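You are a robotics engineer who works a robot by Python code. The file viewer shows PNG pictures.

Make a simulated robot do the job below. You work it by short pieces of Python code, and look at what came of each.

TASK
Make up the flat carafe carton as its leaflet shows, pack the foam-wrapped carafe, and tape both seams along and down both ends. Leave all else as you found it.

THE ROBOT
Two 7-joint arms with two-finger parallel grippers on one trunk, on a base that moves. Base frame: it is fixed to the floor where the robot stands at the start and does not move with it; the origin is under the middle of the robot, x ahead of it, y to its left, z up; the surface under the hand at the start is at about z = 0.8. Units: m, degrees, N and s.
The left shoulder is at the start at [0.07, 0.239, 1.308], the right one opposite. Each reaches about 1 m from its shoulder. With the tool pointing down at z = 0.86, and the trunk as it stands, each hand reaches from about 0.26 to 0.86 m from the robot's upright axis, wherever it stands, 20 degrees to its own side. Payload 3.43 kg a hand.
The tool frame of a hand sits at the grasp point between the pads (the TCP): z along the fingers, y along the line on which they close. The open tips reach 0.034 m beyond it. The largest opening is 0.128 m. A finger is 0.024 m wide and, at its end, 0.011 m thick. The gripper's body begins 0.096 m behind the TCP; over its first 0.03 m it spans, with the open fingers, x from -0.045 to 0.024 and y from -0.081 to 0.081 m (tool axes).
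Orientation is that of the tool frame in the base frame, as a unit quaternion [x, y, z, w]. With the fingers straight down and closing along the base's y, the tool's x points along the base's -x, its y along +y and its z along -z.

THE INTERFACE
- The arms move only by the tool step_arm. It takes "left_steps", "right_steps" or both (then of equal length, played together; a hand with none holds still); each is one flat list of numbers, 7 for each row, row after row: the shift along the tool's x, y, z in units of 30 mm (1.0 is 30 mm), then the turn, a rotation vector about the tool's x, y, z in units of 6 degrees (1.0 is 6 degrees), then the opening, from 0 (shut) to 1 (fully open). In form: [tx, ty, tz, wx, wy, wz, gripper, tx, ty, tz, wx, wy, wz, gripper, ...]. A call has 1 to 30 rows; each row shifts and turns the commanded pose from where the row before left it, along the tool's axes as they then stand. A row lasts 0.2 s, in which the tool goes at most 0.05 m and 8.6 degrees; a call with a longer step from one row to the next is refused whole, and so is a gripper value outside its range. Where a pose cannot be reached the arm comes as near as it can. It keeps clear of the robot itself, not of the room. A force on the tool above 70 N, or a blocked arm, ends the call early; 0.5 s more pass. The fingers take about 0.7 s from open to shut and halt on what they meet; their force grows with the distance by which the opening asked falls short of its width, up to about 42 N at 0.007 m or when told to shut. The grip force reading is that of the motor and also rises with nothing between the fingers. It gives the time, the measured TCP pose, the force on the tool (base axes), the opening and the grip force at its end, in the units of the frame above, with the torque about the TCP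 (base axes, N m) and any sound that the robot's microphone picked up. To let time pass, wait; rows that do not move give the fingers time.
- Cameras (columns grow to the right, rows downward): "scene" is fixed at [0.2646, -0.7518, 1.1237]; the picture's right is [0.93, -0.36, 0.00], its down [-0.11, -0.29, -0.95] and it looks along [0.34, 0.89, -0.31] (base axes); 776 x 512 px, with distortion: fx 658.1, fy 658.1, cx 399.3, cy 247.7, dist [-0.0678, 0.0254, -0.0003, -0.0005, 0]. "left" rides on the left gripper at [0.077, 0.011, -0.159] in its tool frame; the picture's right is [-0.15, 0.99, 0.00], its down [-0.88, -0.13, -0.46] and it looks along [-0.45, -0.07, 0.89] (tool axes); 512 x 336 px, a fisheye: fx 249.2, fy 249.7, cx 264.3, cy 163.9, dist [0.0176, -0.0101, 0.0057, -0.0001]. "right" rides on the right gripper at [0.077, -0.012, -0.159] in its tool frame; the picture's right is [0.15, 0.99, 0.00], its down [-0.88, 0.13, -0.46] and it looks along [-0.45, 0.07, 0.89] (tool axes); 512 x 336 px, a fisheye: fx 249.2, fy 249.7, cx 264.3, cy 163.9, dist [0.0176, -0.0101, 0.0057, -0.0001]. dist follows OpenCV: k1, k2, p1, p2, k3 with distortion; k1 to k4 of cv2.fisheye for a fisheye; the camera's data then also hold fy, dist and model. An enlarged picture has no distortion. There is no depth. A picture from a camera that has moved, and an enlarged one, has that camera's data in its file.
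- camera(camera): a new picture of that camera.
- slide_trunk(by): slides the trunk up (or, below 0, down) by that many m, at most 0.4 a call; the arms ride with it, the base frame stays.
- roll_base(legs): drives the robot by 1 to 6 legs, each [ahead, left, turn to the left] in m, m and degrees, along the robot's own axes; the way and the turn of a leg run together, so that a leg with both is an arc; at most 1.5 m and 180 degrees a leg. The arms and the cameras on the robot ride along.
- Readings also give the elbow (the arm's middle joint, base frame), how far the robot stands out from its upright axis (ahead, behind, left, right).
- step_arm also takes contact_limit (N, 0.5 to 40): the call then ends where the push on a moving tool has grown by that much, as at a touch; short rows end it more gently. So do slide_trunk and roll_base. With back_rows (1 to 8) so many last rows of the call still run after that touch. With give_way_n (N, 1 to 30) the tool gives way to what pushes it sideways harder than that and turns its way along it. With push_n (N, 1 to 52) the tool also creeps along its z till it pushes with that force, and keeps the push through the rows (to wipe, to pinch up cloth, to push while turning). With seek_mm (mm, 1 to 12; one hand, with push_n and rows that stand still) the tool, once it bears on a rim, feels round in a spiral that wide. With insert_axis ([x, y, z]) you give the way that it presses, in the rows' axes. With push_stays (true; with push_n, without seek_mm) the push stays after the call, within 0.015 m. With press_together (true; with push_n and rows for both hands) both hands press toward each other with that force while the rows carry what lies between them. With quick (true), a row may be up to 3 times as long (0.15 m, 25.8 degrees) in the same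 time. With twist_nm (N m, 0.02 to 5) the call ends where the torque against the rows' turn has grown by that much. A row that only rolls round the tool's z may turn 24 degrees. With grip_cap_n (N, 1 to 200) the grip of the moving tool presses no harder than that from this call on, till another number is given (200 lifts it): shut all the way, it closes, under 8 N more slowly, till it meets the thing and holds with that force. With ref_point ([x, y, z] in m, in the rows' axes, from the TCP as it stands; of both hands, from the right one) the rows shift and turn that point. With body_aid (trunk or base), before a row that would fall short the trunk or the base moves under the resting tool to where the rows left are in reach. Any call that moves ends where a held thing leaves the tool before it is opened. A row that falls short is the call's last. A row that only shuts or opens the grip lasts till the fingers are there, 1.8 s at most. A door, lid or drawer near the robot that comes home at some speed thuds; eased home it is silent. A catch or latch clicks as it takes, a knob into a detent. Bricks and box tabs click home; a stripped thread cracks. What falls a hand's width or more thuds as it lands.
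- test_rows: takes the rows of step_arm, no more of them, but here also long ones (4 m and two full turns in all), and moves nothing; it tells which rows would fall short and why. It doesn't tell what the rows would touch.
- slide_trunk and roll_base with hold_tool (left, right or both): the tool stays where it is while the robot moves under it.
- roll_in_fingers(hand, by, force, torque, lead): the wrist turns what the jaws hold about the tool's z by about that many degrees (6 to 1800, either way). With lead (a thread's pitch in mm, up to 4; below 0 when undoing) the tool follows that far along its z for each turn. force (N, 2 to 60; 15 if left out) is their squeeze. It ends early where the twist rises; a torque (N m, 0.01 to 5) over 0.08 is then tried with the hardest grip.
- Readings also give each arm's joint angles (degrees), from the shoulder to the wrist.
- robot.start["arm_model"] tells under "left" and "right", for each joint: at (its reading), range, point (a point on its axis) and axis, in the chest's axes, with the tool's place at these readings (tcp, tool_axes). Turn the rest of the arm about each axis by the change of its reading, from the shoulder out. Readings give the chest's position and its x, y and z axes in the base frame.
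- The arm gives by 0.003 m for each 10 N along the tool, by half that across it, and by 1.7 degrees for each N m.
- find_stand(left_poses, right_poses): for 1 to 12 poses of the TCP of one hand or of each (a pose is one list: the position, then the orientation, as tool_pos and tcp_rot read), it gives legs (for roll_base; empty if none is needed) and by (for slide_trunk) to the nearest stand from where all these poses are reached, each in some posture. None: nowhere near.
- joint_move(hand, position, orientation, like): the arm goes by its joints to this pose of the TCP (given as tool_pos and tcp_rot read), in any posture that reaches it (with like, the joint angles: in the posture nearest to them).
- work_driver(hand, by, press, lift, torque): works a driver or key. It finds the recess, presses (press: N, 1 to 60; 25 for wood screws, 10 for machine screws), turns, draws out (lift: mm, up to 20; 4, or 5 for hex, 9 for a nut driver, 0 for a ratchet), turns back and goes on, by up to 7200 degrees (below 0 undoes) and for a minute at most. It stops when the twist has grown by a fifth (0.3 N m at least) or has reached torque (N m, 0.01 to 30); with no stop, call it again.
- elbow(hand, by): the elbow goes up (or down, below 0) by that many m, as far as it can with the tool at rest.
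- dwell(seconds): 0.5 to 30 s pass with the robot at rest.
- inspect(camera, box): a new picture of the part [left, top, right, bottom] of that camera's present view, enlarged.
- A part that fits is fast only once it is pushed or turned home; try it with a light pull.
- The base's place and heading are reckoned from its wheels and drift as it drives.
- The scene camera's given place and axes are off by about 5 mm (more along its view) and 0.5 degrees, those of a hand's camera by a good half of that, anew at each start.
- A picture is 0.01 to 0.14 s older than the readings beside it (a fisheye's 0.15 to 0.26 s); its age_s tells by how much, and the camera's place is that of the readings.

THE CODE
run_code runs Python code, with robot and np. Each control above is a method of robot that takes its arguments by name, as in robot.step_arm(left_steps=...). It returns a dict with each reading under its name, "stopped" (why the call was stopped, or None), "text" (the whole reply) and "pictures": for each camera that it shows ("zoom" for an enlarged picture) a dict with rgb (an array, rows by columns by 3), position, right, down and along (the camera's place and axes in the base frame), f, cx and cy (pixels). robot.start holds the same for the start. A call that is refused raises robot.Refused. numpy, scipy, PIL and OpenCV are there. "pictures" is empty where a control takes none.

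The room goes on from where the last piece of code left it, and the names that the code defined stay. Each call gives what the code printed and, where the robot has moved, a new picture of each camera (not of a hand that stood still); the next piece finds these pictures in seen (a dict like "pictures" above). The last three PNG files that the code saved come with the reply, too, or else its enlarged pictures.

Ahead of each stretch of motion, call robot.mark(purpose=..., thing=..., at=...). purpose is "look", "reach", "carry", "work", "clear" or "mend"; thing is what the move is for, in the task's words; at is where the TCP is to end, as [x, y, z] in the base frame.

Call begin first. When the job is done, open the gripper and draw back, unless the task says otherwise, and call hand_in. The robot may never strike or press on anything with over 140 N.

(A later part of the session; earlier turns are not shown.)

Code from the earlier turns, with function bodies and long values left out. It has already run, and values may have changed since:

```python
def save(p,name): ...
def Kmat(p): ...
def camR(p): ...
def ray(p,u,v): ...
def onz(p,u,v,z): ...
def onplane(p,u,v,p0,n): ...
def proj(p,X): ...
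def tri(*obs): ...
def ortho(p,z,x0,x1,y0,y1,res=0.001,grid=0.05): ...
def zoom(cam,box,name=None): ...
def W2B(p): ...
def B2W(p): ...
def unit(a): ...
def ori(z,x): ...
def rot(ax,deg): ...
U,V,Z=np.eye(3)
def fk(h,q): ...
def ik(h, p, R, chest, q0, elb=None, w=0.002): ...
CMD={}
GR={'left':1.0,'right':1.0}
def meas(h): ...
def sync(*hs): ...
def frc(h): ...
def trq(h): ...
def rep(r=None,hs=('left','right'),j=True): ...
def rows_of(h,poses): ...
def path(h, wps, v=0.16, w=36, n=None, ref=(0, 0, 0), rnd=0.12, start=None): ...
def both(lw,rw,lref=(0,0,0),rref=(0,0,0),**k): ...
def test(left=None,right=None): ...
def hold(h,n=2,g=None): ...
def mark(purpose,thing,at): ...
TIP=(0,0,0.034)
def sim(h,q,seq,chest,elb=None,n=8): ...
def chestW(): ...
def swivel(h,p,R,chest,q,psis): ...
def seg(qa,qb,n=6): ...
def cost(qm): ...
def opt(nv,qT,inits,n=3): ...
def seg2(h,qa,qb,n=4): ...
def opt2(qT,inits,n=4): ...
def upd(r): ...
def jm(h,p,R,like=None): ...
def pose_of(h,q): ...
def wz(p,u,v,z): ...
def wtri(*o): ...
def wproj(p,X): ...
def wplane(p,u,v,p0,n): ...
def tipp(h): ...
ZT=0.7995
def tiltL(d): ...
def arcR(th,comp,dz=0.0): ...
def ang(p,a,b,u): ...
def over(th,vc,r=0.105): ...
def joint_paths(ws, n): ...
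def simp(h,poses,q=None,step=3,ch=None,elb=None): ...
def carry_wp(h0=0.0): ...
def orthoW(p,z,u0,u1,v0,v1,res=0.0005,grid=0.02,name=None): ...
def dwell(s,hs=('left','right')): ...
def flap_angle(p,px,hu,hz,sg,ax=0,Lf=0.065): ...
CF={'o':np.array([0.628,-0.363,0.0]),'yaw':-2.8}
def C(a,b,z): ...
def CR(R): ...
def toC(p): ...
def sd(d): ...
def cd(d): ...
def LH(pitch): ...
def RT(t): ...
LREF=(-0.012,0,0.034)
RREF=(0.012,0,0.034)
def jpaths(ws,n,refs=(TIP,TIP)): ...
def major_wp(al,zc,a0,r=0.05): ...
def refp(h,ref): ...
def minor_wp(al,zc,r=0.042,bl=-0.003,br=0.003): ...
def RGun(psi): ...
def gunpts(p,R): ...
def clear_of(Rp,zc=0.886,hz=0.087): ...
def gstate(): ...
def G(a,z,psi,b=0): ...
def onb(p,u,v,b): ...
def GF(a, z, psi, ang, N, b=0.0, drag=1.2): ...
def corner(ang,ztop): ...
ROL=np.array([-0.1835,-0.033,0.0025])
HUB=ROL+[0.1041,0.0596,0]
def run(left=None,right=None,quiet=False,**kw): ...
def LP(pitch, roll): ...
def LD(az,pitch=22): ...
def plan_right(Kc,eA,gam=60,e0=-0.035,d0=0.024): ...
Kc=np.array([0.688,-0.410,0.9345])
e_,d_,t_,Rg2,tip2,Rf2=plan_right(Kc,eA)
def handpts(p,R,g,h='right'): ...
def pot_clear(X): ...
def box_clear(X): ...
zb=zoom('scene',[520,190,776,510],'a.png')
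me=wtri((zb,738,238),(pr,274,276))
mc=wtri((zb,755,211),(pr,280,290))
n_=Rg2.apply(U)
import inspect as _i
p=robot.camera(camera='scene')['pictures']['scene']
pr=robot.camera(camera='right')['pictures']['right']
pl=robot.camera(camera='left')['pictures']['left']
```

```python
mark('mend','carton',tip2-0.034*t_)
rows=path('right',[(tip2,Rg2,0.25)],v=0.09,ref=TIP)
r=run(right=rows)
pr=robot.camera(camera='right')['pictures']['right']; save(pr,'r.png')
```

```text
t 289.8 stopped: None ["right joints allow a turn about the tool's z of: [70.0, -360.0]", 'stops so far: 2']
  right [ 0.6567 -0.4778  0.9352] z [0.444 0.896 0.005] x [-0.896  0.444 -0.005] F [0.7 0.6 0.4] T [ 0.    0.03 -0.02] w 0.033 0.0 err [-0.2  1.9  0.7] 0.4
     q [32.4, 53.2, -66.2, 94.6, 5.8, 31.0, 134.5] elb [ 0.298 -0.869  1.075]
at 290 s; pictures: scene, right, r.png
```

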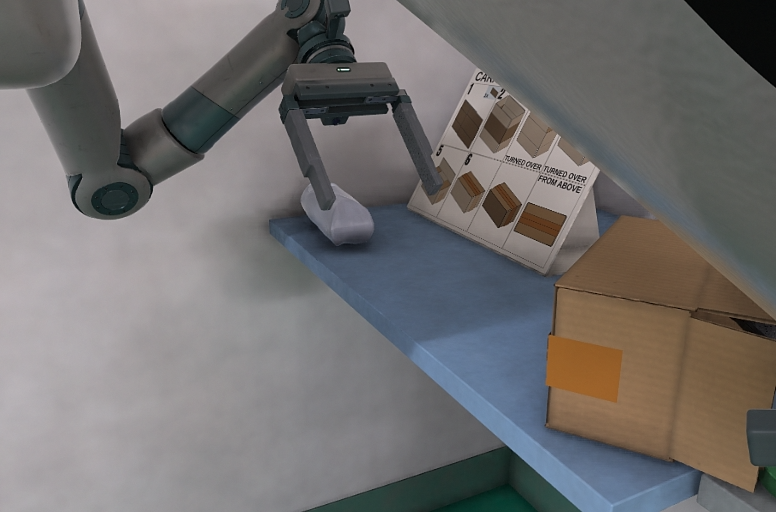

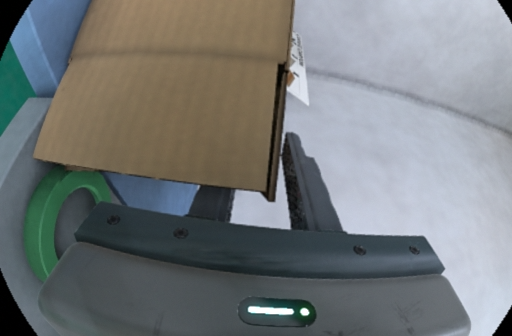

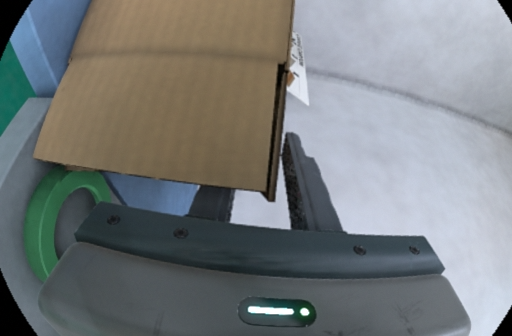

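```python
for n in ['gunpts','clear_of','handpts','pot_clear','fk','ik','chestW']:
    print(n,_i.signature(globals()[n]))
print(ROL,HUB)
print(RGun(0).as_matrix())
CF={'o':np.array([0.635,-0.355,0]),'yaw':0.0}
zt=0.911
for args in [(0.137,zt-0.058,-3,90,5),(0.137,zt-0.058,10,90,5),(0.137,zt-0.058,20,90,5),(0.124,zt+0.0125,8,0,8),(0.0,zt+0.0125,16,0,8),(-0.136,zt-0.058,52,-90,5.5),(-0.136,zt-0.058,33,-90,5.5)]:
    g=GF(*args)
    print(args,g[0],g[1].as_matrix()[:,0], len(g))
    tcp=g[0]-g[1].apply(ROL)
    print('   tcp',tcp,'hub',tcp+g[1].apply(HUB))
import dis
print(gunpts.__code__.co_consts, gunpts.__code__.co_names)
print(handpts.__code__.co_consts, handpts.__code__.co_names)
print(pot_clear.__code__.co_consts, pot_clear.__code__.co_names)
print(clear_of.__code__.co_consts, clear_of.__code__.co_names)
```

```text
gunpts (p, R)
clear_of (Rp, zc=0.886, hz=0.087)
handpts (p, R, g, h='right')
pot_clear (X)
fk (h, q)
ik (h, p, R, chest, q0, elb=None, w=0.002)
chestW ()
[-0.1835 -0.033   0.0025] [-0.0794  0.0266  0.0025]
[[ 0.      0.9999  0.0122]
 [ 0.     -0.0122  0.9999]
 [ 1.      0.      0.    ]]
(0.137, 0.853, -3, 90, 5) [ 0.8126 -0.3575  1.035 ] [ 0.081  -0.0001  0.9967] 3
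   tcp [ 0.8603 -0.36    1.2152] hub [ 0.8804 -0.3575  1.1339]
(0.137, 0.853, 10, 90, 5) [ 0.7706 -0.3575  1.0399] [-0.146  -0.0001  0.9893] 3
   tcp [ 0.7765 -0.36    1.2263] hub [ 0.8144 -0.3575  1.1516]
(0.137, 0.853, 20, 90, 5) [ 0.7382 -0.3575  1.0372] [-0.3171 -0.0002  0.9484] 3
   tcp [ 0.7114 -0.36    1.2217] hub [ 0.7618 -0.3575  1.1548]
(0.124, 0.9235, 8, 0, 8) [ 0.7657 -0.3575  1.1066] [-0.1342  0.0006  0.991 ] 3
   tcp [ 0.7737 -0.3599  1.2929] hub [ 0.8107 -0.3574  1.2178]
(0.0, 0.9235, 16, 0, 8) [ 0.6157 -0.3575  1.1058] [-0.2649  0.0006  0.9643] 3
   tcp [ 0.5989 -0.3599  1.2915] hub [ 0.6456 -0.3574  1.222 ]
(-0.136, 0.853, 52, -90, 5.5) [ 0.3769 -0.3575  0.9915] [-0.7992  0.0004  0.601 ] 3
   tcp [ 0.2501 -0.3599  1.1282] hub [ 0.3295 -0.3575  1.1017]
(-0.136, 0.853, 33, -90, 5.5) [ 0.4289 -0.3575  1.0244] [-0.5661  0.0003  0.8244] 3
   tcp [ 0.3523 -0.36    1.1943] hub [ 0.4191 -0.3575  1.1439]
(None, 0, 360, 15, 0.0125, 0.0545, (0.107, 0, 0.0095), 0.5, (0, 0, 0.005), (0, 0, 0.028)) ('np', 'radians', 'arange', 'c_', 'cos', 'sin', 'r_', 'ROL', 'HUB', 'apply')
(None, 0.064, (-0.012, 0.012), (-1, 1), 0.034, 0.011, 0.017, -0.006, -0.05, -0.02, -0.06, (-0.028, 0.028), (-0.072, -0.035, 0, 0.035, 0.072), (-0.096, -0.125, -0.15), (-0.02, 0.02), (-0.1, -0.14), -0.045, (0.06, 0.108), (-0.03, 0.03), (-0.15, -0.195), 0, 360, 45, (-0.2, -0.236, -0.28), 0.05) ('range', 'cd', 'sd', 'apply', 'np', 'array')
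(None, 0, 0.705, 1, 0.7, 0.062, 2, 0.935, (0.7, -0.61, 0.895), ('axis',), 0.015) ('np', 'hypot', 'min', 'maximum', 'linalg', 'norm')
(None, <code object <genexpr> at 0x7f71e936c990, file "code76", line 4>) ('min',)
at 290 s; pictures: none, as the robot has not moved
```

```python
from scipy.spatial.transform import Rotation as Rot, Slerp
# carton corner points in W now
pts=[];names=[]
for a in (-0.124,0.124):
    for d in (-0.107,0.066):
        for z in (0.7995,0.9345):
            pts.append(np.r_[(Kc+a*e_+d*d_)[:2],z]);names.append((a,d,z))
pts=np.array(pts)
loc=Rg2.inv().apply(pts-tip2)
def Rfrac(f): return Rot.from_rotvec(Rf2.as_rotvec()*f)*Rg2
wps=[(tip2+[-0.004,0.006,0.03],Rg2),(np.array([0.655,-0.425,1.0]),Rfrac(0.15)),(np.array([0.625,-0.375,1.01]),Rfrac(0.5)),(np.array([0.602,-0.30,0.985]),Rfrac(0.93)),(np.array([0.60,-0.289,0.95]),Rfrac(1.0))]
prev=(tip2,Rg2)
poses=[]
for w in wps:
    sl=Slerp([0,1],Rot.concatenate([prev[1],w[1]]))
    for f in (0.33,0.66,1.0):
        P=prev[0]+(w[0]-prev[0])*f; R=sl(f)
        X=P+R.apply(loc)
        i=np.argmin(X[:,2])
        dg=np.linalg.norm(X-np.array([0.755,-0.226,0.83]),axis=1)
        print(P,'lowest',X[i],'d gun',dg.min().round(3),'vmin',X[:,1].min().round(3))
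        poses.append((P-R.apply(TIP),R))
    prev=w
rows=path('right',[(w[0],w[1],0.0) for w in wps],ref=TIP,v=0.12,w=30)
print(len(rows), np.array(rows).shape)
test(right=rows)
simp('right',poses,step=2)
```

```text
[ 0.6707 -0.4474  0.9444] lowest [ 0.5242 -0.3872  0.8094] d gun 0.04 vmin -0.531
[ 0.6694 -0.4454  0.9543] lowest [ 0.5229 -0.3853  0.8193] d gun 0.035 vmin -0.53
[ 0.6681 -0.4433  0.9645] lowest [ 0.5215 -0.3832  0.8295] d gun 0.034 vmin -0.527
[ 0.6638 -0.4373  0.9762] lowest [ 0.7316 -0.2524  0.8283] d gun 0.035 vmin -0.53
[ 0.6594 -0.4312  0.9879] lowest [ 0.7348 -0.2596  0.8282] d gun 0.039 vmin -0.533
[ 0.655 -0.425  1.   ] lowest [ 0.7381 -0.268   0.8293] d gun 0.045 vmin -0.535
[ 0.6451 -0.4085  1.0033] lowest [ 0.7451 -0.2882  0.8131] d gun 0.065 vmin -0.534
[ 0.6352 -0.392   1.0066] lowest [ 0.7509 -0.312   0.8044] d gun 0.088 vmin -0.531
[ 0.625 -0.375  1.01 ] lowest [ 0.7551 -0.3388  0.804 ] d gun 0.073 vmin -0.523
[ 0.6174 -0.3503  1.0017] lowest [ 0.7613 -0.367   0.8026] d gun 0.052 vmin -0.503
[ 0.6098 -0.3255  0.9935] lowest [ 0.7634 -0.3931  0.8132] d gun 0.048 vmin -0.476
[ 0.602 -0.3    0.985] lowest [ 0.7605 -0.415   0.8356] d gun 0.058 vmin -0.442
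[ 0.6013 -0.2964  0.9734] lowest [ 0.7601 -0.4182  0.8299] d gun 0.058 vmin -0.436
[ 0.6007 -0.2927  0.9619] lowest [ 0.7597 -0.4211  0.8244] d gun 0.06 vmin -0.43
[ 0.6   -0.289  0.95 ] lowest [ 0.759 -0.424  0.819] d gun 0.064 vmin -0.424
Traceback (most recent call last):
  File "code121", line 25, in <module>
    print(len(rows), np.array(rows).shape)
                     ~~~~~~~~^^^^^^
ValueError: setting an array element with a sequence. The requested array has an inhomogeneous shape after 2 dimensions. The detected shape was (20, 3) + inhomogeneous part.
at 290 s; pictures: none, as the robot has not moved
```

```python
z1=zoom('left',[10,50,170,180],'z1.png')
orthoW(z1,0.835,0.66,1.0,-0.36,-0.12,name='o1.png')
```

```text
at 290 s; pictures: z1.png, o1.png
```

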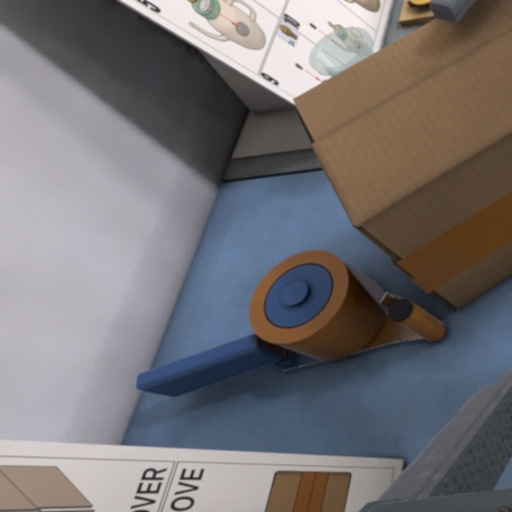

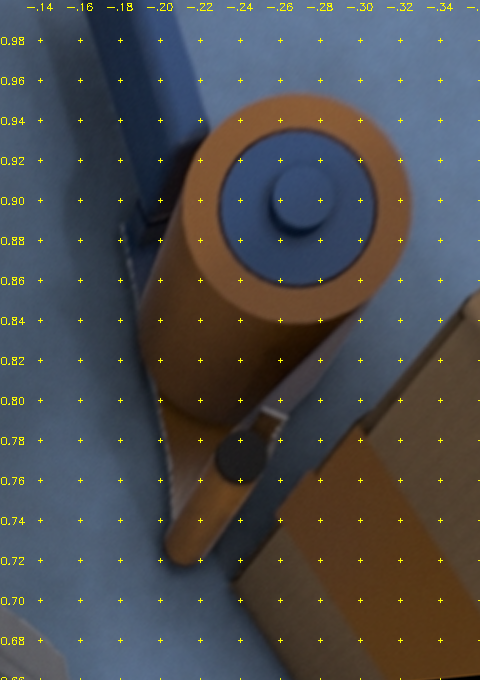

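```python
wps=[(tip2+[-0.008,-0.002,0.04],Rg2),(np.array([0.65,-0.435,1.025]),Rfrac(0.12)),(np.array([0.625,-0.385,1.045]),Rfrac(0.5)),(np.array([0.602,-0.305,1.0]),Rfrac(0.93)),(np.array([0.60,-0.289,0.955]),Rfrac(1.0))]
rows=path('right',[(w[0],w[1],0.25) for w in wps],ref=TIP,v=0.11,w=26)
print(len(rows))
print(min((P+R.apply(TIP)+R.apply(loc))[:,2].min() for P,R,g in rows[4:]))
test(right=rows)
simp('right',rows,step=3)
mark('mend','carton',tip2-0.034*t_)
r=run(right=hold('right',2,0.0),grip_cap_n=30)
```

```text
24
0.8239999999999998
TEST every row is in reach
0 [ 33.  54. -67.  94.   6.  31. 135.] 0.0 [ 0.3  -0.87  1.08] [ 0.55 -0.69  0.94]
3 [ 37.  59. -67. 107.   5.  19. 137.] 0.0 [ 0.29 -0.9   1.12] [ 0.53 -0.68  1.01]
6 [ 49.  63. -77. 121.   3.  -2. 137.] 0.0 [ 0.31 -0.91  1.17] [ 0.5  -0.65  1.09]
9 [ 61.  61. -88. 132.   7. -26. 128.] 0.0 [ 0.34 -0.9   1.19] [ 0.47 -0.6   1.13]
12 [ 67.  53. -92. 140.   9. -53. 121.] 0.0 [ 0.4  -0.87  1.2 ] [ 0.44 -0.53  1.17]
15 [ 69.  39. -96. 142.   7. -80. 117.] 0.0 [ 0.46 -0.79  1.18] [ 0.41 -0.46  1.17]
18 [  69.   24. -101.  139.    6. -103.  113.] 0.0 [ 0.51 -0.69  1.16] [ 0.39 -0.37  1.16]
21 [  67.   12. -107.  131.    4. -115.  110.] 0.0 [ 0.53 -0.61  1.14] [ 0.37 -0.31  1.11]
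23 [  73.    7. -116.  127.   10. -115.  120.] 0.0 [ 0.54 -0.57  1.17] [ 0.37 -0.29  1.09]
t 291.6 stopped: None ["right joints allow a turn about the tool's z of: [70.0, -360.0]", 'stops so far: 2']
  right [ 0.657  -0.4776  0.9355] z [0.445 0.895 0.003] x [-0.895  0.445  0.005] F [-0.4  0.   0.5] T [-0.01  0.03 -0.01] w 0.0028 25.2 err [0.1 2.2 1. ] 0.3
     q [32.5, 53.2, -66.3, 94.7, 5.9, 30.8, 134.8] elb [ 0.298 -0.869  1.075]
at 292 s; pictures: scene, right
```

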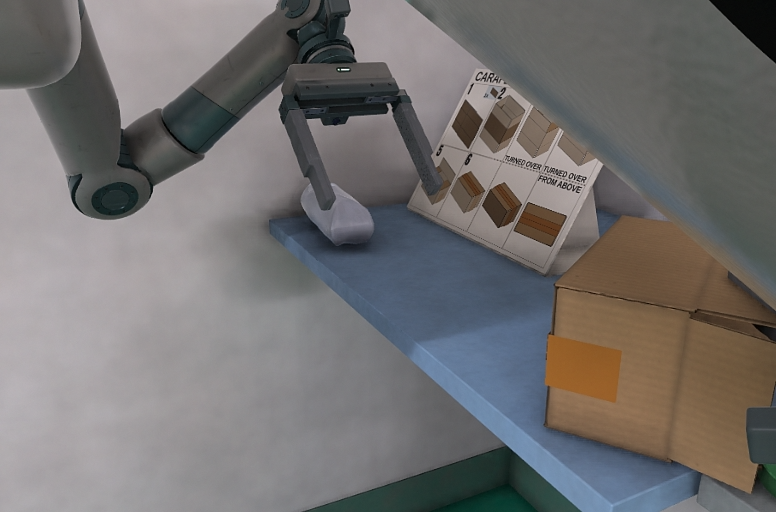

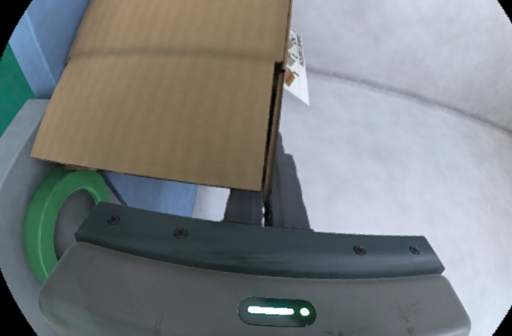

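```python
mark('mend','carton',np.array([0.60,-0.289,0.931])-Rfrac(1).apply(TIP))
rows=path('right',[(w[0],w[1],0.0) for w in wps],ref=TIP,v=0.11,w=26)
r=run(right=rows)
pl=robot.camera(camera='left')['pictures']['left']; save(pl,'l.png')
```

```text
t 297.2 stopped: None ["right joints allow a turn about the tool's z of: [50.0, -340.0]", 'stops so far: 2']
  right [ 0.5686 -0.2875  0.9727] z [ 0.866  0.007 -0.5  ] x [-0.5    0.008 -0.866] F [-0.4  0.3 -1.8] T [ 0.07  0.06 -0.01] w 0.0028 24.9 err [-2.   1.5  0.7] 0.6
     q [76.1, 4.9, -118.9, 128.3, 12.5, -115.3, 125.3] elb [ 0.551 -0.554  1.187]
at 297 s; pictures: scene, right, l.png
```

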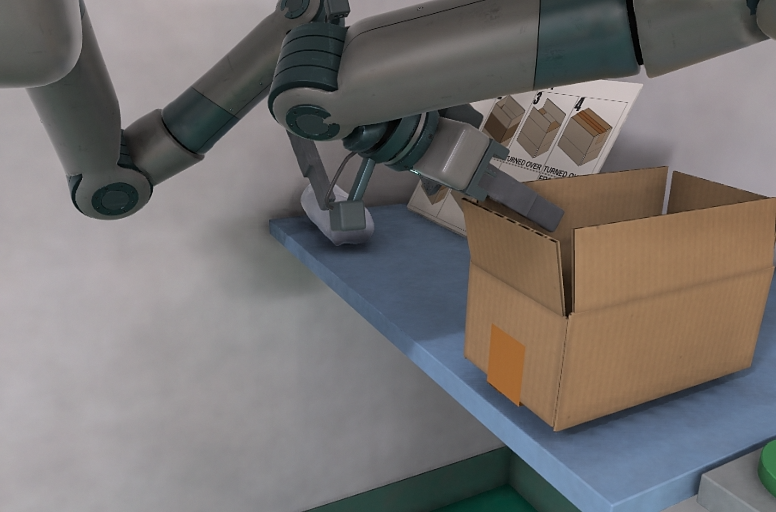

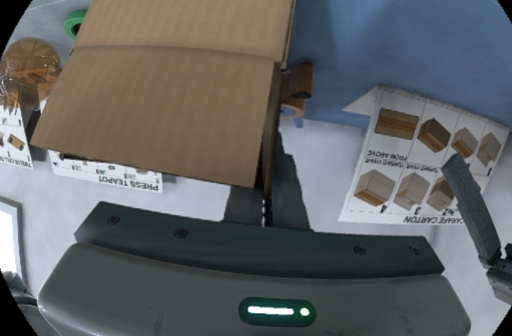

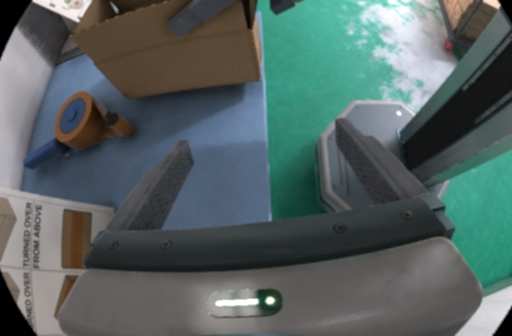

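```python
zs=zoom('scene',[440,150,776,450],'z1.png')
zl=zoom('left',[60,0,290,150],'z2.png')
R=meas('right')[1]; X=tipp('right')+R.apply(loc)
for n,x in zip(names,X): print(n,x,wproj(zs,x),wproj(zl,x))
```

```text
(-0.124, -0.107, 0.7995) [ 0.5093 -0.4211  0.8233] [[341.8419 466.1067]] [[461.4061 230.7156]]
(-0.124, -0.107, 0.9345) [ 0.509  -0.2861  0.8247] [[191.3483 347.0647]] [[463.5979 327.4059]]
(-0.124, 0.066, 0.7995) [ 0.5093 -0.4229  0.9963] [[374.0186 120.5191]] [[431.6053  16.0046]]
(-0.124, 0.066, 0.9345) [ 0.509  -0.2879  0.9977] [[203.208   57.4879]] [[429.7934 145.5147]]
(0.124, -0.107, 0.7995) [ 0.7573 -0.4206  0.8233] [[680.5928 356.0613]] [[263.5648 252.9393]]
(0.124, -0.107, 0.9345) [ 0.757  -0.2856  0.8247] [[499.889  270.7252]] [[245.468 346.409]]
(0.124, 0.066, 0.7995) [ 0.7573 -0.4223  0.9963] [[738.9324  63.5536]] [[119.8726  68.8506]]
(0.124, 0.066, 0.9345) [ 0.757  -0.2873  0.9977] [[534.3384  19.5671]] [[ 64.564  195.0471]]
at 297 s; pictures: z1.png, z2.png
```

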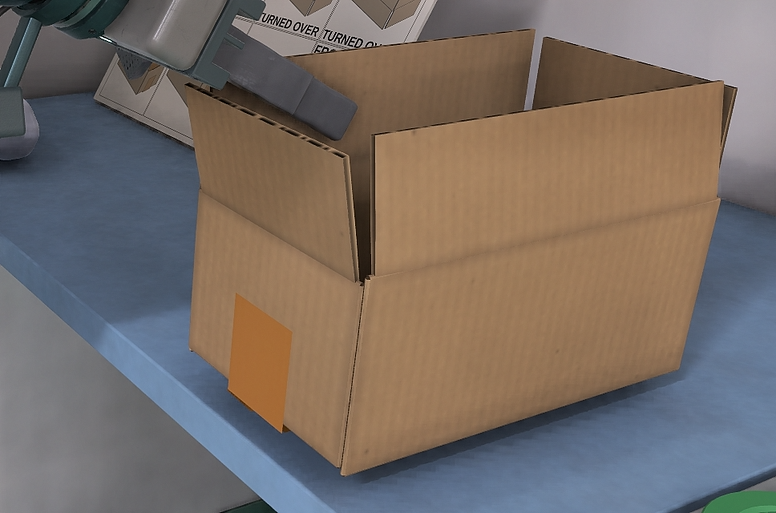

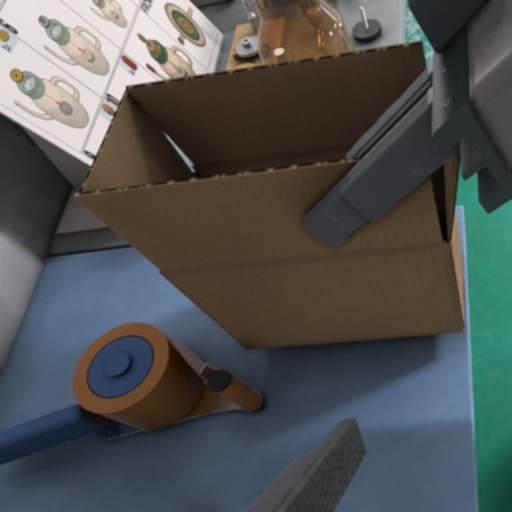

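```python
rows=path('right',[(np.array([0.603,-0.290,0.926]),Rfrac(1.0),0.0)],ref=TIP,v=0.025)
r=run(right=rows,contact_limit=3)
am=robot.start['arm_model']
for h in ('left','right'):
    j=am[h]
    print(h,{k:(v if k!='joints' else None) for k,v in j.items()} if isinstance(j,dict) else j)
for n in ['LD','RN2','RF2']:
    M=globals()[n].as_matrix(); print(n,'z',M[:,2],'x',M[:,0])
for f,a in ((LH,4),(LH,60),(RT,30)):
    M=f(a).as_matrix(); print(f.__name__,a,'z',M[:,2],'x',M[:,0])
```

```text
t 299.3 stopped: stopped in row 8 (right hand): the force on the tool changed by as much as was asked; the commanded pose now lies on the row's line, as far along as the tool got ["right joints allow a turn about the tool's z of: [140.0, -340.0]", 'stops so far: 2', "stopped in row 8 (right hand): the force on the tool changed by as much as was asked; the commanded pose now lies on the row's line, as far along as the tool got"]
  right [ 0.5706 -0.2873  0.9501] z [ 0.866  0.001 -0.501] x [-0.501 -0.001 -0.866] F [-0.1  1.4  0.6] T [ 0.09  0.13 -0.05] w 0.0028 25.4 err [-3.   2.7  7.1] 0.1
     q [74.1, 5.1, -120.2, 125.8, 10.4, -113.8, 124.8] elb [ 0.546 -0.556  1.17 ]
left {'at': [119.81, -23.53, 142.84, 136.32, 98.51, 43.61, 76.61], 'range': [[-66.0, 170.0], [-23.0, 147.0], [-147.0, 147.0], [2.0, 144.0], [-164.0, 164.0], [-115.0, 115.0], [-172.0, 172.0]], 'point': [[0.0642, 0.1643, 0.0005], [0.0642, 0.2404, 0.0005], [0.1661, 0.1892, 0.0596], [0.4239, 0.0876, 0.1788], [0.4396, 0.1639, 0.0976], [0.4044, 0.3174, -0.0685], [0.4048, 0.3174, -0.1235]], 'axis': [[0.0, -1.0, 0.0007], [-0.5011, 0.0006, 0.8654], [-0.7935, 0.3988, -0.4597], [-0.0273, 0.7313, 0.6816], [0.1539, -0.6706, 0.7257], [-0.9728, -0.2315, -0.0076], [-0.008, 0.0006, 1.0]], 'slides': [False, False, False, False, False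, False, False], 'tcp': [0.4063, 0.3173, -0.3045], 'tool_axes': [[-1.0, 0.0001, -0.008], [0.0001, 1.0, -0.0006], [0.008, -0.0006, -1.0]]}
right {'at': [74.75, 29.78, -73.34, 79.33, -104.85, 96.0, -133.17], 'range': [[-66.0, 170.0], [-23.0, 147.0], [-147.0, 147.0], [2.0, 144.0], [-164.0, 164.0], [-115.0, 115.0], [-172.0, 172.0]], 'point': [[0.0642, -0.1623, 0.0008], [0.0642, -0.2385, 0.0008], [0.1719, -0.3023, -0.028], [0.4407, -0.4242, -0.0902], [0.5376, -0.367, -0.0866], [0.6932, -0.201, -0.0616], [0.6936, -0.2011, -0.1166]], 'axis': [[0.0, -1.0, 0.0007], [-0.2588, -0.0007, -0.9659], [0.8384, -0.4969, -0.2242], [0.1103, -0.2482, 0.9624], [0.6798, 0.7252, 0.1091], [-0.7291, 0.6844, -0.0062], [0.0077, -0.0009, -1.0]], 'slides': [False, False, False, False, False, False, False], 'tcp': [0.695, -0.2012, -0.2976], 'tool_axes': [[-1.0, 0.0003, -0.0077], [0.0003, 1.0, -0.0009], [0.0077, -0.0009, -1.0]]}
Traceback (most recent call last):
  File "code126", line 8, in <module>
    M=globals()[n].as_matrix(); print(n,'z',M[:,2],'x',M[:,0])
      ^^^^^^^^^^^^^^^^^^^^^^
AttributeError: 'function' object has no attribute 'as_matrix'
at 299 s; pictures: scene, right
```

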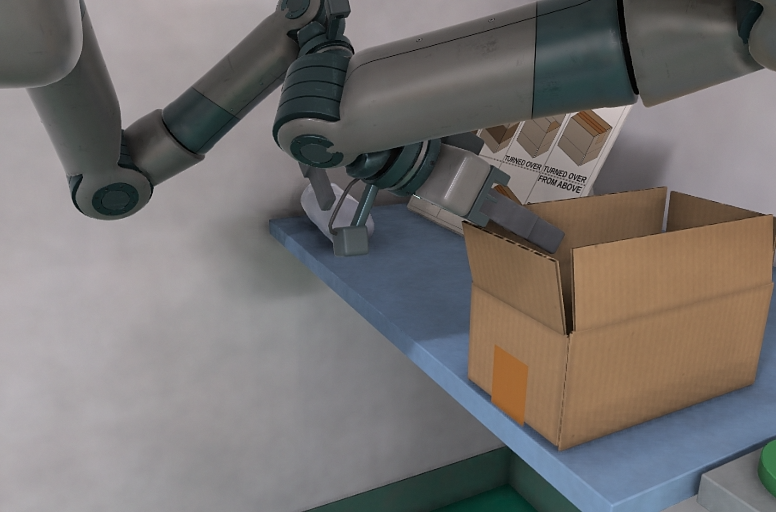

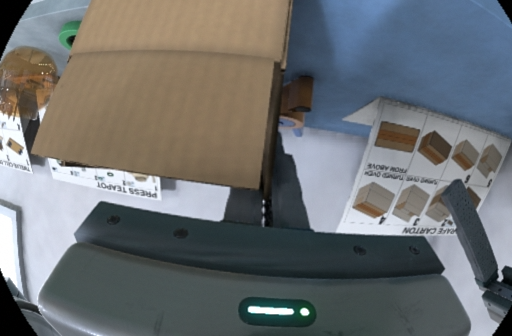

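```python
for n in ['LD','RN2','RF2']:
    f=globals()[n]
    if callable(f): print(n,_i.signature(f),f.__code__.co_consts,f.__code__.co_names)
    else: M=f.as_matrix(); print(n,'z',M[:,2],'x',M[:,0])
for f,a in ((LH,4),(LH,60),(RT,30),(RT,0)):
    M=f(a).as_matrix(); print(a,'z',M[:,2],'x',M[:,0])
for al in (0,90):
    for w in minor_wp(al,0.902): print('minor',al,toC(w[0]),w[1].as_matrix()[:,2],w[1].as_matrix()[:,0],w[2])
    for w in major_wp(al,0.906,-0.048): print('major',al,toC(w[0]),w[1].as_matrix()[:,2],w[1].as_matrix()[:,0],w[2])
from PIL import Image
s0=robot.start['pictures']['scene']
Image.fromarray(np.asarray(s0['rgb']).astype(np.uint8)).crop((280,165,400,265)).resize((960,800),Image.LANCZOS).save('c0.png')
Image.fromarray(np.asarray(robot.start['pictures']['left']['rgb']).astype(np.uint8)).resize((1024,672),Image.LANCZOS).save('c1.png')
zr=zoom('right',[330,90,512,250],'z1.png')
Image.open('z1.png').rotate(180).save('z1.png')
```

```text
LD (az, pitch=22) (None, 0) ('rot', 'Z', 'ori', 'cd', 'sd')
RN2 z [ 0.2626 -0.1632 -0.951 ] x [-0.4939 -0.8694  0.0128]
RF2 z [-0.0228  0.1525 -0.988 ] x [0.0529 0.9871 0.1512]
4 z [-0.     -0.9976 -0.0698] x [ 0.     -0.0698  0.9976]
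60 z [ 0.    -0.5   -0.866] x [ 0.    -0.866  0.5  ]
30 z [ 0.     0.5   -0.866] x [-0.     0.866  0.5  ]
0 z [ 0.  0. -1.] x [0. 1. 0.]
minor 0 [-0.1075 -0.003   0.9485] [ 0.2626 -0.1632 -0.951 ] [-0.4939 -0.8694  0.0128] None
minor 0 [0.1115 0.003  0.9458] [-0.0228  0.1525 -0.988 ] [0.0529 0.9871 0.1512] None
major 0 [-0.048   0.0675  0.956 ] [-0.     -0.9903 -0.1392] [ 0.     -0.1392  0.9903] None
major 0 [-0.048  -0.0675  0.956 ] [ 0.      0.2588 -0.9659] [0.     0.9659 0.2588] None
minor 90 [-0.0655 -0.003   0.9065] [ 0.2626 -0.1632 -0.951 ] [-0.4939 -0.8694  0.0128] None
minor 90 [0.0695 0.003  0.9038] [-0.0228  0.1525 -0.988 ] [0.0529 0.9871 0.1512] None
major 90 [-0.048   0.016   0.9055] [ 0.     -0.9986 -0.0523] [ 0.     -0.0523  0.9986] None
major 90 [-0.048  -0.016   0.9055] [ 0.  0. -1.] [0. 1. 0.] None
at 299 s; pictures: c0.png, c1.png, z1.png
```

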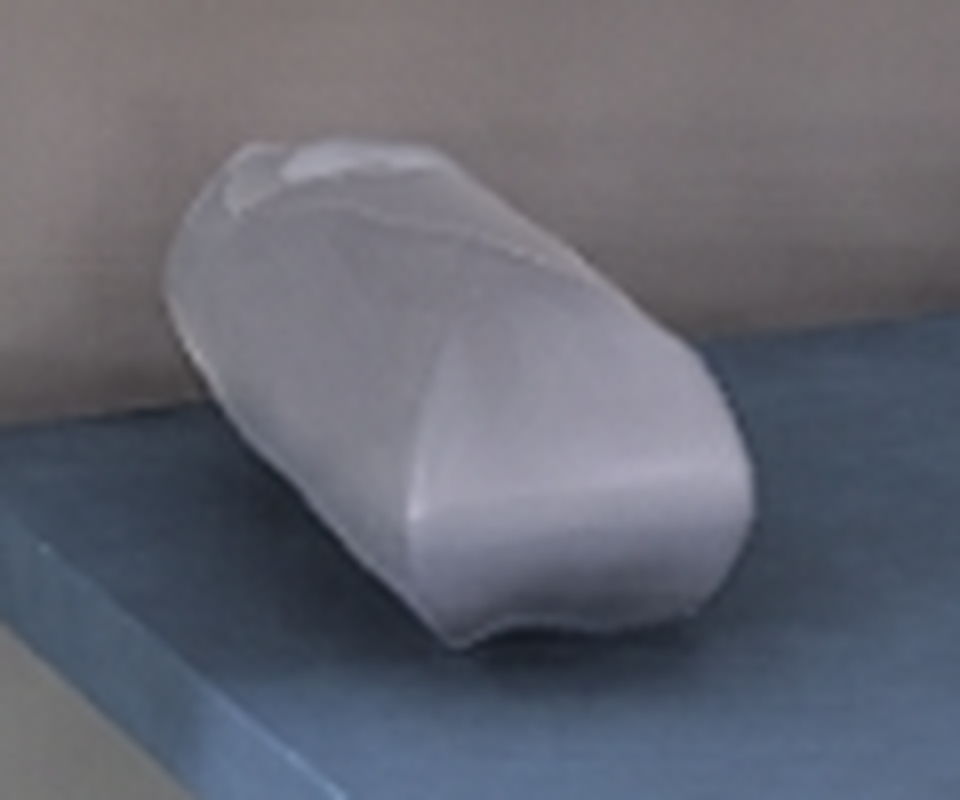

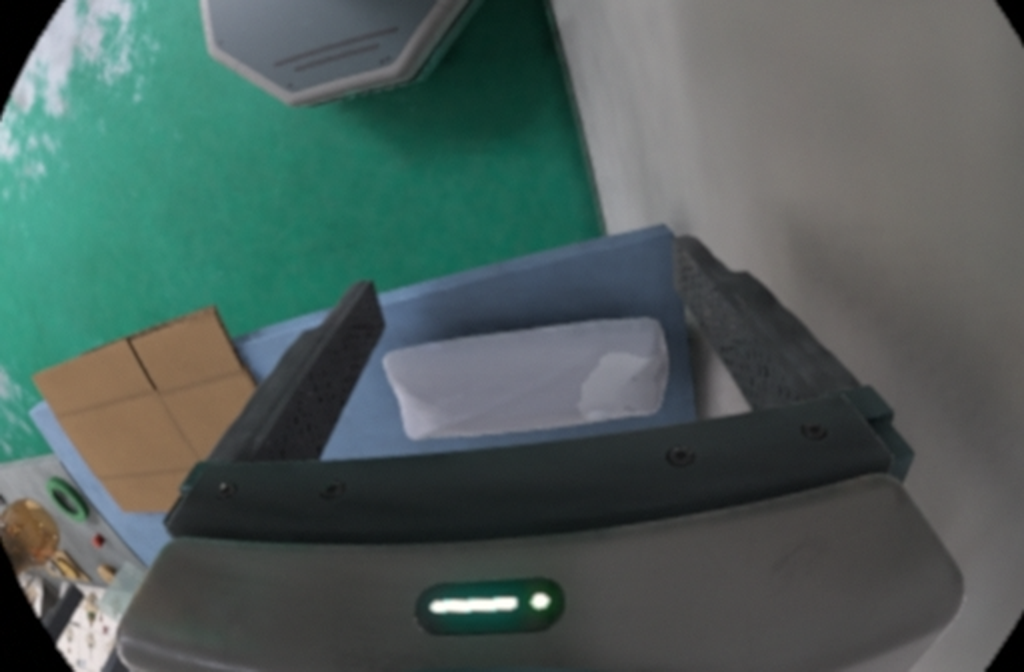

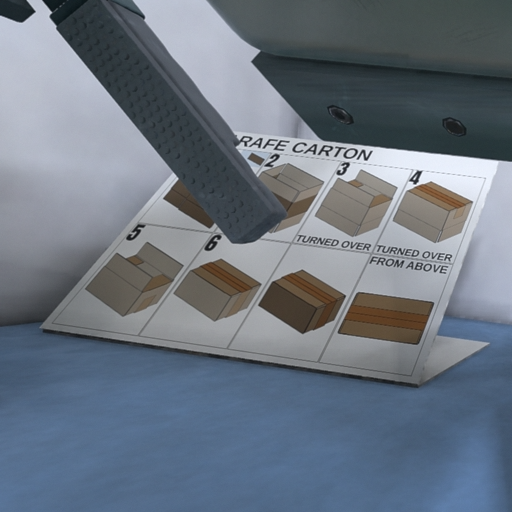

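```python
l0=robot.start['pictures']['left']
orthoW(l0,0.84,0.46,0.66,0.08,0.40,name='o1.png')
# near (chisel) end corners, triangulated
for a,b in (((280+412/8,165+515/8),(384/2,358/2)),((280+750/8,165+470/8),(410/2,436/2))):
    print(wtri((s0,*a),(l0,*b)))
for px in ((280+165/8,165+280/8),(280+330/8,165+138/8),(280+440/8,165+148/8)):
    print(px,[wplane(s0,*px,np.array([0,vv,0]),V) for vv in (0.28,0.30,0.32)])
sync('left','right')
RLp=ori(-Z,[-sd(5.5),-cd(5.5),0])
lrows=path('left',[(np.array([0.53,0.06,1.02]),ori([0,-0.35,-0.94],[0,-1,0]),1.0),(np.array([0.555,0.235,0.97]),RLp,1.0)])
print(len(lrows)); test(left=lrows); simp('left',lrows+[(np.array([0.555,0.235,0.86]),RLp,1.0)],step=2)
```

```text
(array([0.5307, 0.1381, 0.8374]), array([0.0033, 0.0033]))
(array([0.6025, 0.1329, 0.8401]), array([0.0003, 0.0003]))
(300.625, 200.0) [array([0.5326, 0.28  , 0.8541]), array([0.5391, 0.3   , 0.849 ]), array([0.5456, 0.32  , 0.8439])]
(321.25, 182.25) [array([0.5711, 0.28  , 0.8813]), array([0.5783, 0.3   , 0.8767]), array([0.5855, 0.32  , 0.8721])]
(335.0, 183.5) [array([0.5963, 0.28  , 0.8765]), array([0.604 , 0.3   , 0.8719]), array([0.6117, 0.32  , 0.8672])]
14
TEST every row is in reach
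0 [   9.   33.   -1.  128.   81. -100.  138.] 0.0 [0.23 0.17 0.96] [0.48 0.07 1.15]
2 [  13.   39.   -2.  126.   83. -105.  137.] 0.0 [0.25 0.21 0.99] [0.5  0.09 1.18]
4 [  18.   45.   -2.  123.   84. -109.  134.] 0.0 [0.26 0.24 1.03] [0.52 0.12 1.22]
6 [  22.   50.   -4.  119.   82. -114.  129.] 0.0 [0.27 0.26 1.06] [0.53 0.15 1.24]
8 [  21.   54.   -5.  115.   77. -114.  120.] 0.0 [0.26 0.28 1.08] [0.54 0.18 1.23]
10 [  20.   56.   -5.  110.   70. -113.  111.] 0.0 [0.25 0.29 1.09] [0.55 0.2  1.22]
12 [  19.   57.   -5.  106.   64. -112.  102.] 0.0 [0.24 0.3  1.09] [0.55 0.23 1.21]
14 [  12.   53.   -9.   98.   55. -100.   96.] 0.0 [0.22 0.28 1.06] [0.56 0.23 1.1 ]
at 299 s; pictures: scene, o1.png
```

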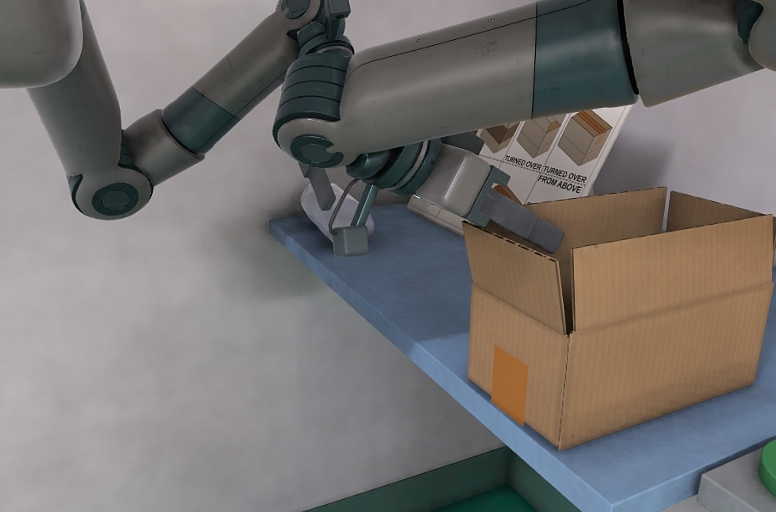

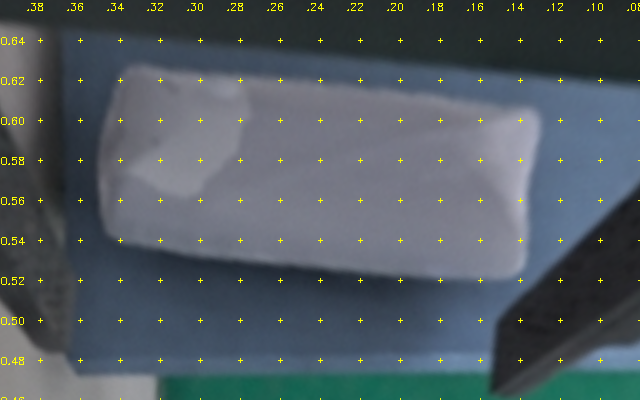

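```python
def RP(p): return ori([cd(p),0,-sd(p)],[-sd(p),0,-cd(p)])
t0=tipp('right')
rr=hold('right',2,0.22)
rr=rr+path('right',[(t0+[0,0,0.062],RP(40),0.22),(np.array([0.618,-0.354,0.998]),RP(54),0.3),(np.array([0.634,-0.354,0.945]),RP(60),0.6)],ref=TIP,v=0.11,start=(rr[-1][0],rr[-1][1],0.22))
lrows=path('left',[(np.array([0.558,0.085,0.945]),ori([-0.02,-0.2,-0.98],[-sd(5.7),-cd(5.7),0]),1.0)],n=len(rr))
print(len(rr),len(lrows))
for P,R,g in rr: print(P+R.apply(TIP),round(g,2))
simp('left',lrows+path('left',[(np.array([0.574,0.239,0.857]),RLp,1.0)],start=lrows[-1]),step=2)
test(left=lrows,right=rr)
```

```text
14 14
[ 0.6    -0.2873  0.9331] 0.22
[ 0.6    -0.2873  0.9331] 0.22
[ 0.6    -0.2873  0.9389] 0.22
[ 0.6    -0.2873  0.9531] 0.22
[ 0.6    -0.2873  0.9714] 0.22
[ 0.6002 -0.2881  0.9888] 0.22
[ 0.6033 -0.2995  0.9956] 0.23
[ 0.608  -0.3168  0.9964] 0.26
[ 0.6126 -0.3341  0.9971] 0.28
[ 0.6174 -0.3497  0.9961] 0.3
[ 0.6226 -0.354   0.9827] 0.39
[ 0.6281 -0.354   0.9647] 0.49
[ 0.6323 -0.354   0.9507] 0.57
[ 0.634 -0.354  0.945] 0.6
0 [   9.   33.   -1.  128.   80. -100.  138.] 0.0 [0.22 0.17 0.95] [0.48 0.06 1.15]
2 [  11.   37.   -3.  126.   80. -101.  135.] 0.0 [0.23 0.19 0.97] [0.5  0.08 1.16]
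4 [  13.   41.   -6.  123.   80. -102.  133.] 0.0 [0.24 0.22 1.  ] [0.51 0.09 1.16]
6 [  16.   45.   -8.  121.   79. -103.  130.] 0.0 [0.25 0.23 1.02] [0.52 0.1  1.17]
8 [  18.   48.  -12.  118.   77. -104.  126.] 0.0 [0.26 0.25 1.04] [0.54 0.11 1.17]
10 [  21.   50.  -15.  115.   75. -105.  122.] 0.0 [0.27 0.26 1.06] [0.55 0.12 1.18]
12 [  23.   52.  -18.  113.   72. -105.  119.] 0.0 [0.27 0.27 1.07] [0.56 0.13 1.18]
14 [  23.   53.  -18.  112.   71. -105.  117.] 0.0 [0.27 0.27 1.07] [0.56 0.14 1.17]
16 [  20.   54.  -17.  107.   67. -103.  111.] 0.0 [0.26 0.28 1.07] [0.57 0.17 1.15]
18 [ 19.  56. -18. 101.  63. -99. 104.] 0.0 [0.25 0.29 1.08] [0.57 0.2  1.12]
20 [ 17.  56. -18.  95.  59. -96.  99.] 0.0 [0.24 0.29 1.08] [0.57 0.23 1.1 ]
21 [ 17.  56. -18.  94.  58. -95.  98.] 0.0 [0.24 0.29 1.08] [0.57 0.24 1.09]
TEST every row is in reach
at 299 s; pictures: scene
```

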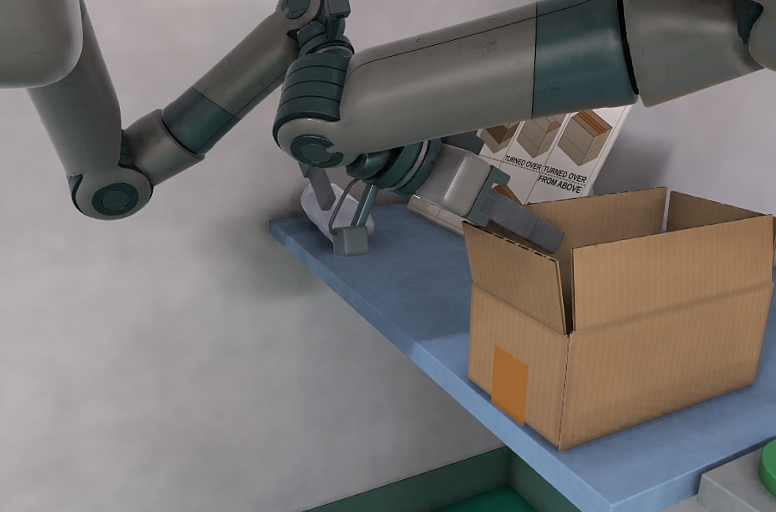

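```python
rr=hold('right',3,0.22)
rr=rr+path('right',[(t0+[0,0,0.072],RP(42),0.22),(np.array([0.618,-0.354,1.005]),RP(54),0.25),(np.array([0.634,-0.354,0.945]),RP(60),0.55)],ref=TIP,v=0.105,start=(rr[-1][0],rr[-1][1],0.22))
lrows=path('left',[(np.array([0.558,0.085,0.945]),ori([-0.02,-0.2,-0.98],[-sd(5.7),-cd(5.7),0]),1.0)],n=len(rr))
mark('reach','carton flaps',rr[-1][0])
r=run(left=lrows,right=rr)
zs=zoom('scene',[440,150,776,460],'z1.png')
pl=robot.camera(camera='left')['pictures']['left']
orthoW(pl,0.84,0.46,0.68,0.08,0.40,name='o1.png')
```

```text
t 303.9 stopped: None ["left joints allow a turn about the tool's z of: [290.0, -50.0]", "right joints allow a turn about the tool's z of: [110.0, -310.0]", 'stops so far: 2']
  left [0.5574 0.0851 0.9466] z [-0.019 -0.196 -0.98 ] x [-0.098 -0.975  0.197] F [-0.2 -0.2 -0.4] T [0.   0.02 0.  ] w 0.1259 0.1 err [-0.6  0.1  1.6] 0.2
     q [25.7, 57.7, -23.9, 113.6, 75.1, -100.1, 120.6] elb [0.269 0.288 1.1  ]
  right [ 0.6194 -0.3551  0.9736] z [ 0.503  0.001 -0.864] x [-0.864 -0.001 -0.503] F [-0.6  0.4  0. ] T [-0.02 -0.02  0.02] w 0.0698 0.1 err [ 2.4 -1.1 -0.8] 0.2
     q [84.2, 22.9, -105.5, 124.2, 45.8, -86.6, 107.3] elb [ 0.542 -0.686  1.253]
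at 304 s; pictures: scene, right, left, z1.png, o1.png
```

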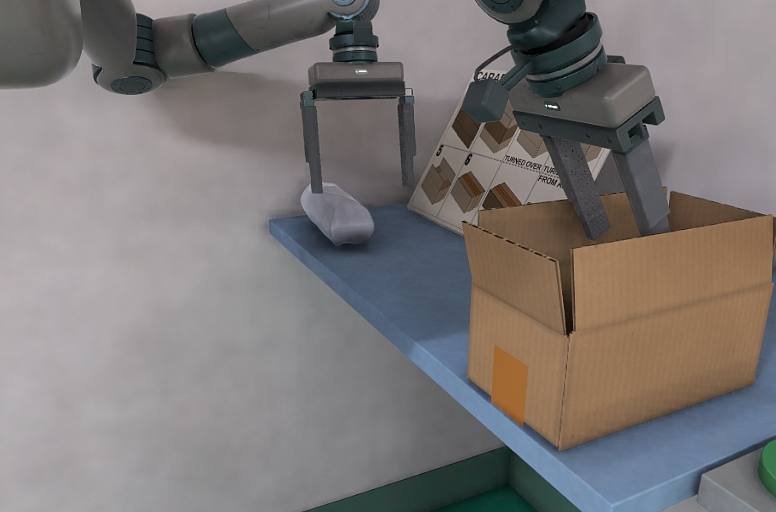

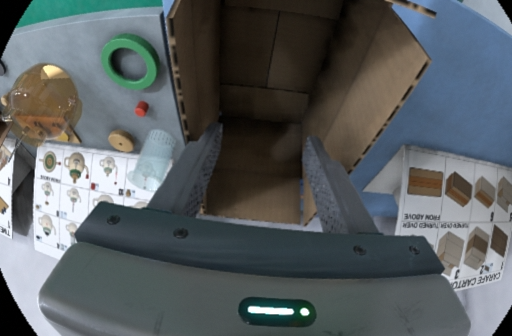

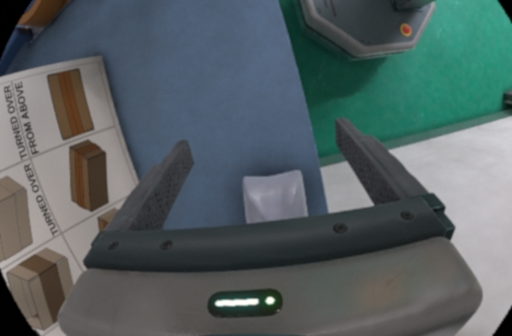

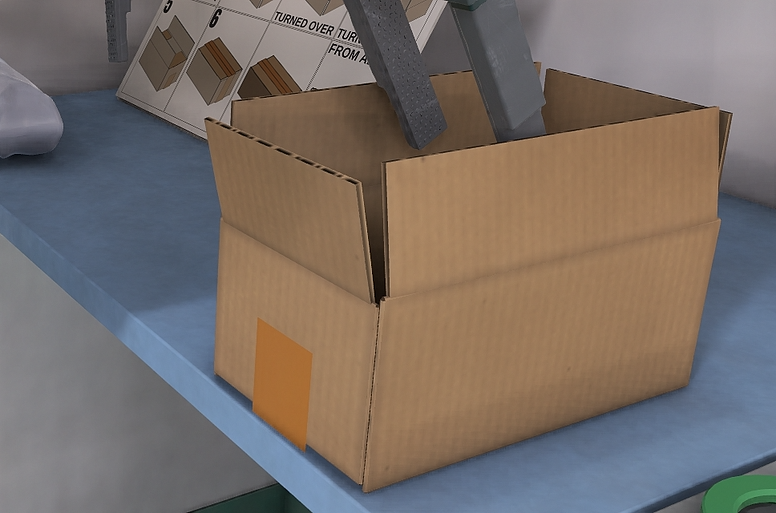

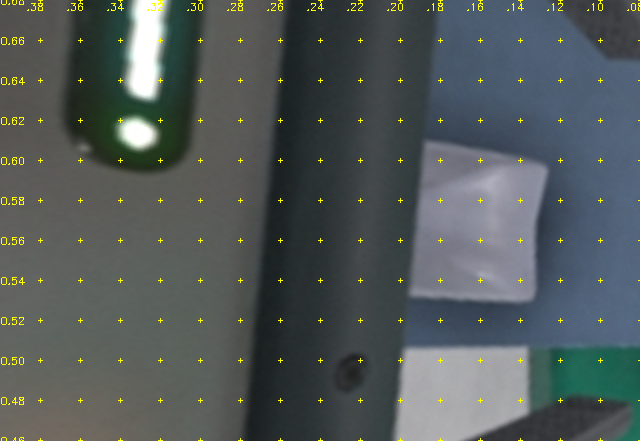

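```python
for n,px in (('nr',(365,492)),('fr',(690,386)),('nl',(215,373))): print(n,wz(zs,*px,ZT+0.002))
pr=robot.camera(camera='right')['pictures']['right']
zr=zoom('right',[150,0,450,240],'z2.png')
for n,px in (('long crease nr',(385,298)),('long crease fr',(720,219)),('top nr',(384,162)),('top fr',(718,107)),('short crease nr',(375,304)),('bot nr',(365,492)),('bot fr',(690,386))):
    print(n,wplane(zs,*px,np.array([0,-0.421,0]),V))
orthoW(pr,0.974,0.46,0.80,-0.47,-0.24,name='o1.png')
orthoW(pr,0.805,0.46,0.80,-0.47,-0.24,name='o2.png')
```

```text
nr [ 0.5129 -0.4261  0.8015]
fr [ 0.7541 -0.4309  0.8015]
nl [ 0.5102 -0.2908  0.8015]
long crease nr [ 0.5193 -0.421   0.9047]
long crease fr [ 0.7683 -0.421   0.9019]
top nr [ 0.5115 -0.421   0.9742]
top fr [ 0.7473 -0.421   0.9715]
short crease nr [ 0.5134 -0.421   0.9028]
bot nr [ 0.5176 -0.421   0.7968]
bot fr [ 0.7703 -0.421   0.7922]
at 304 s; pictures: z2.png, o1.png, o2.png
```

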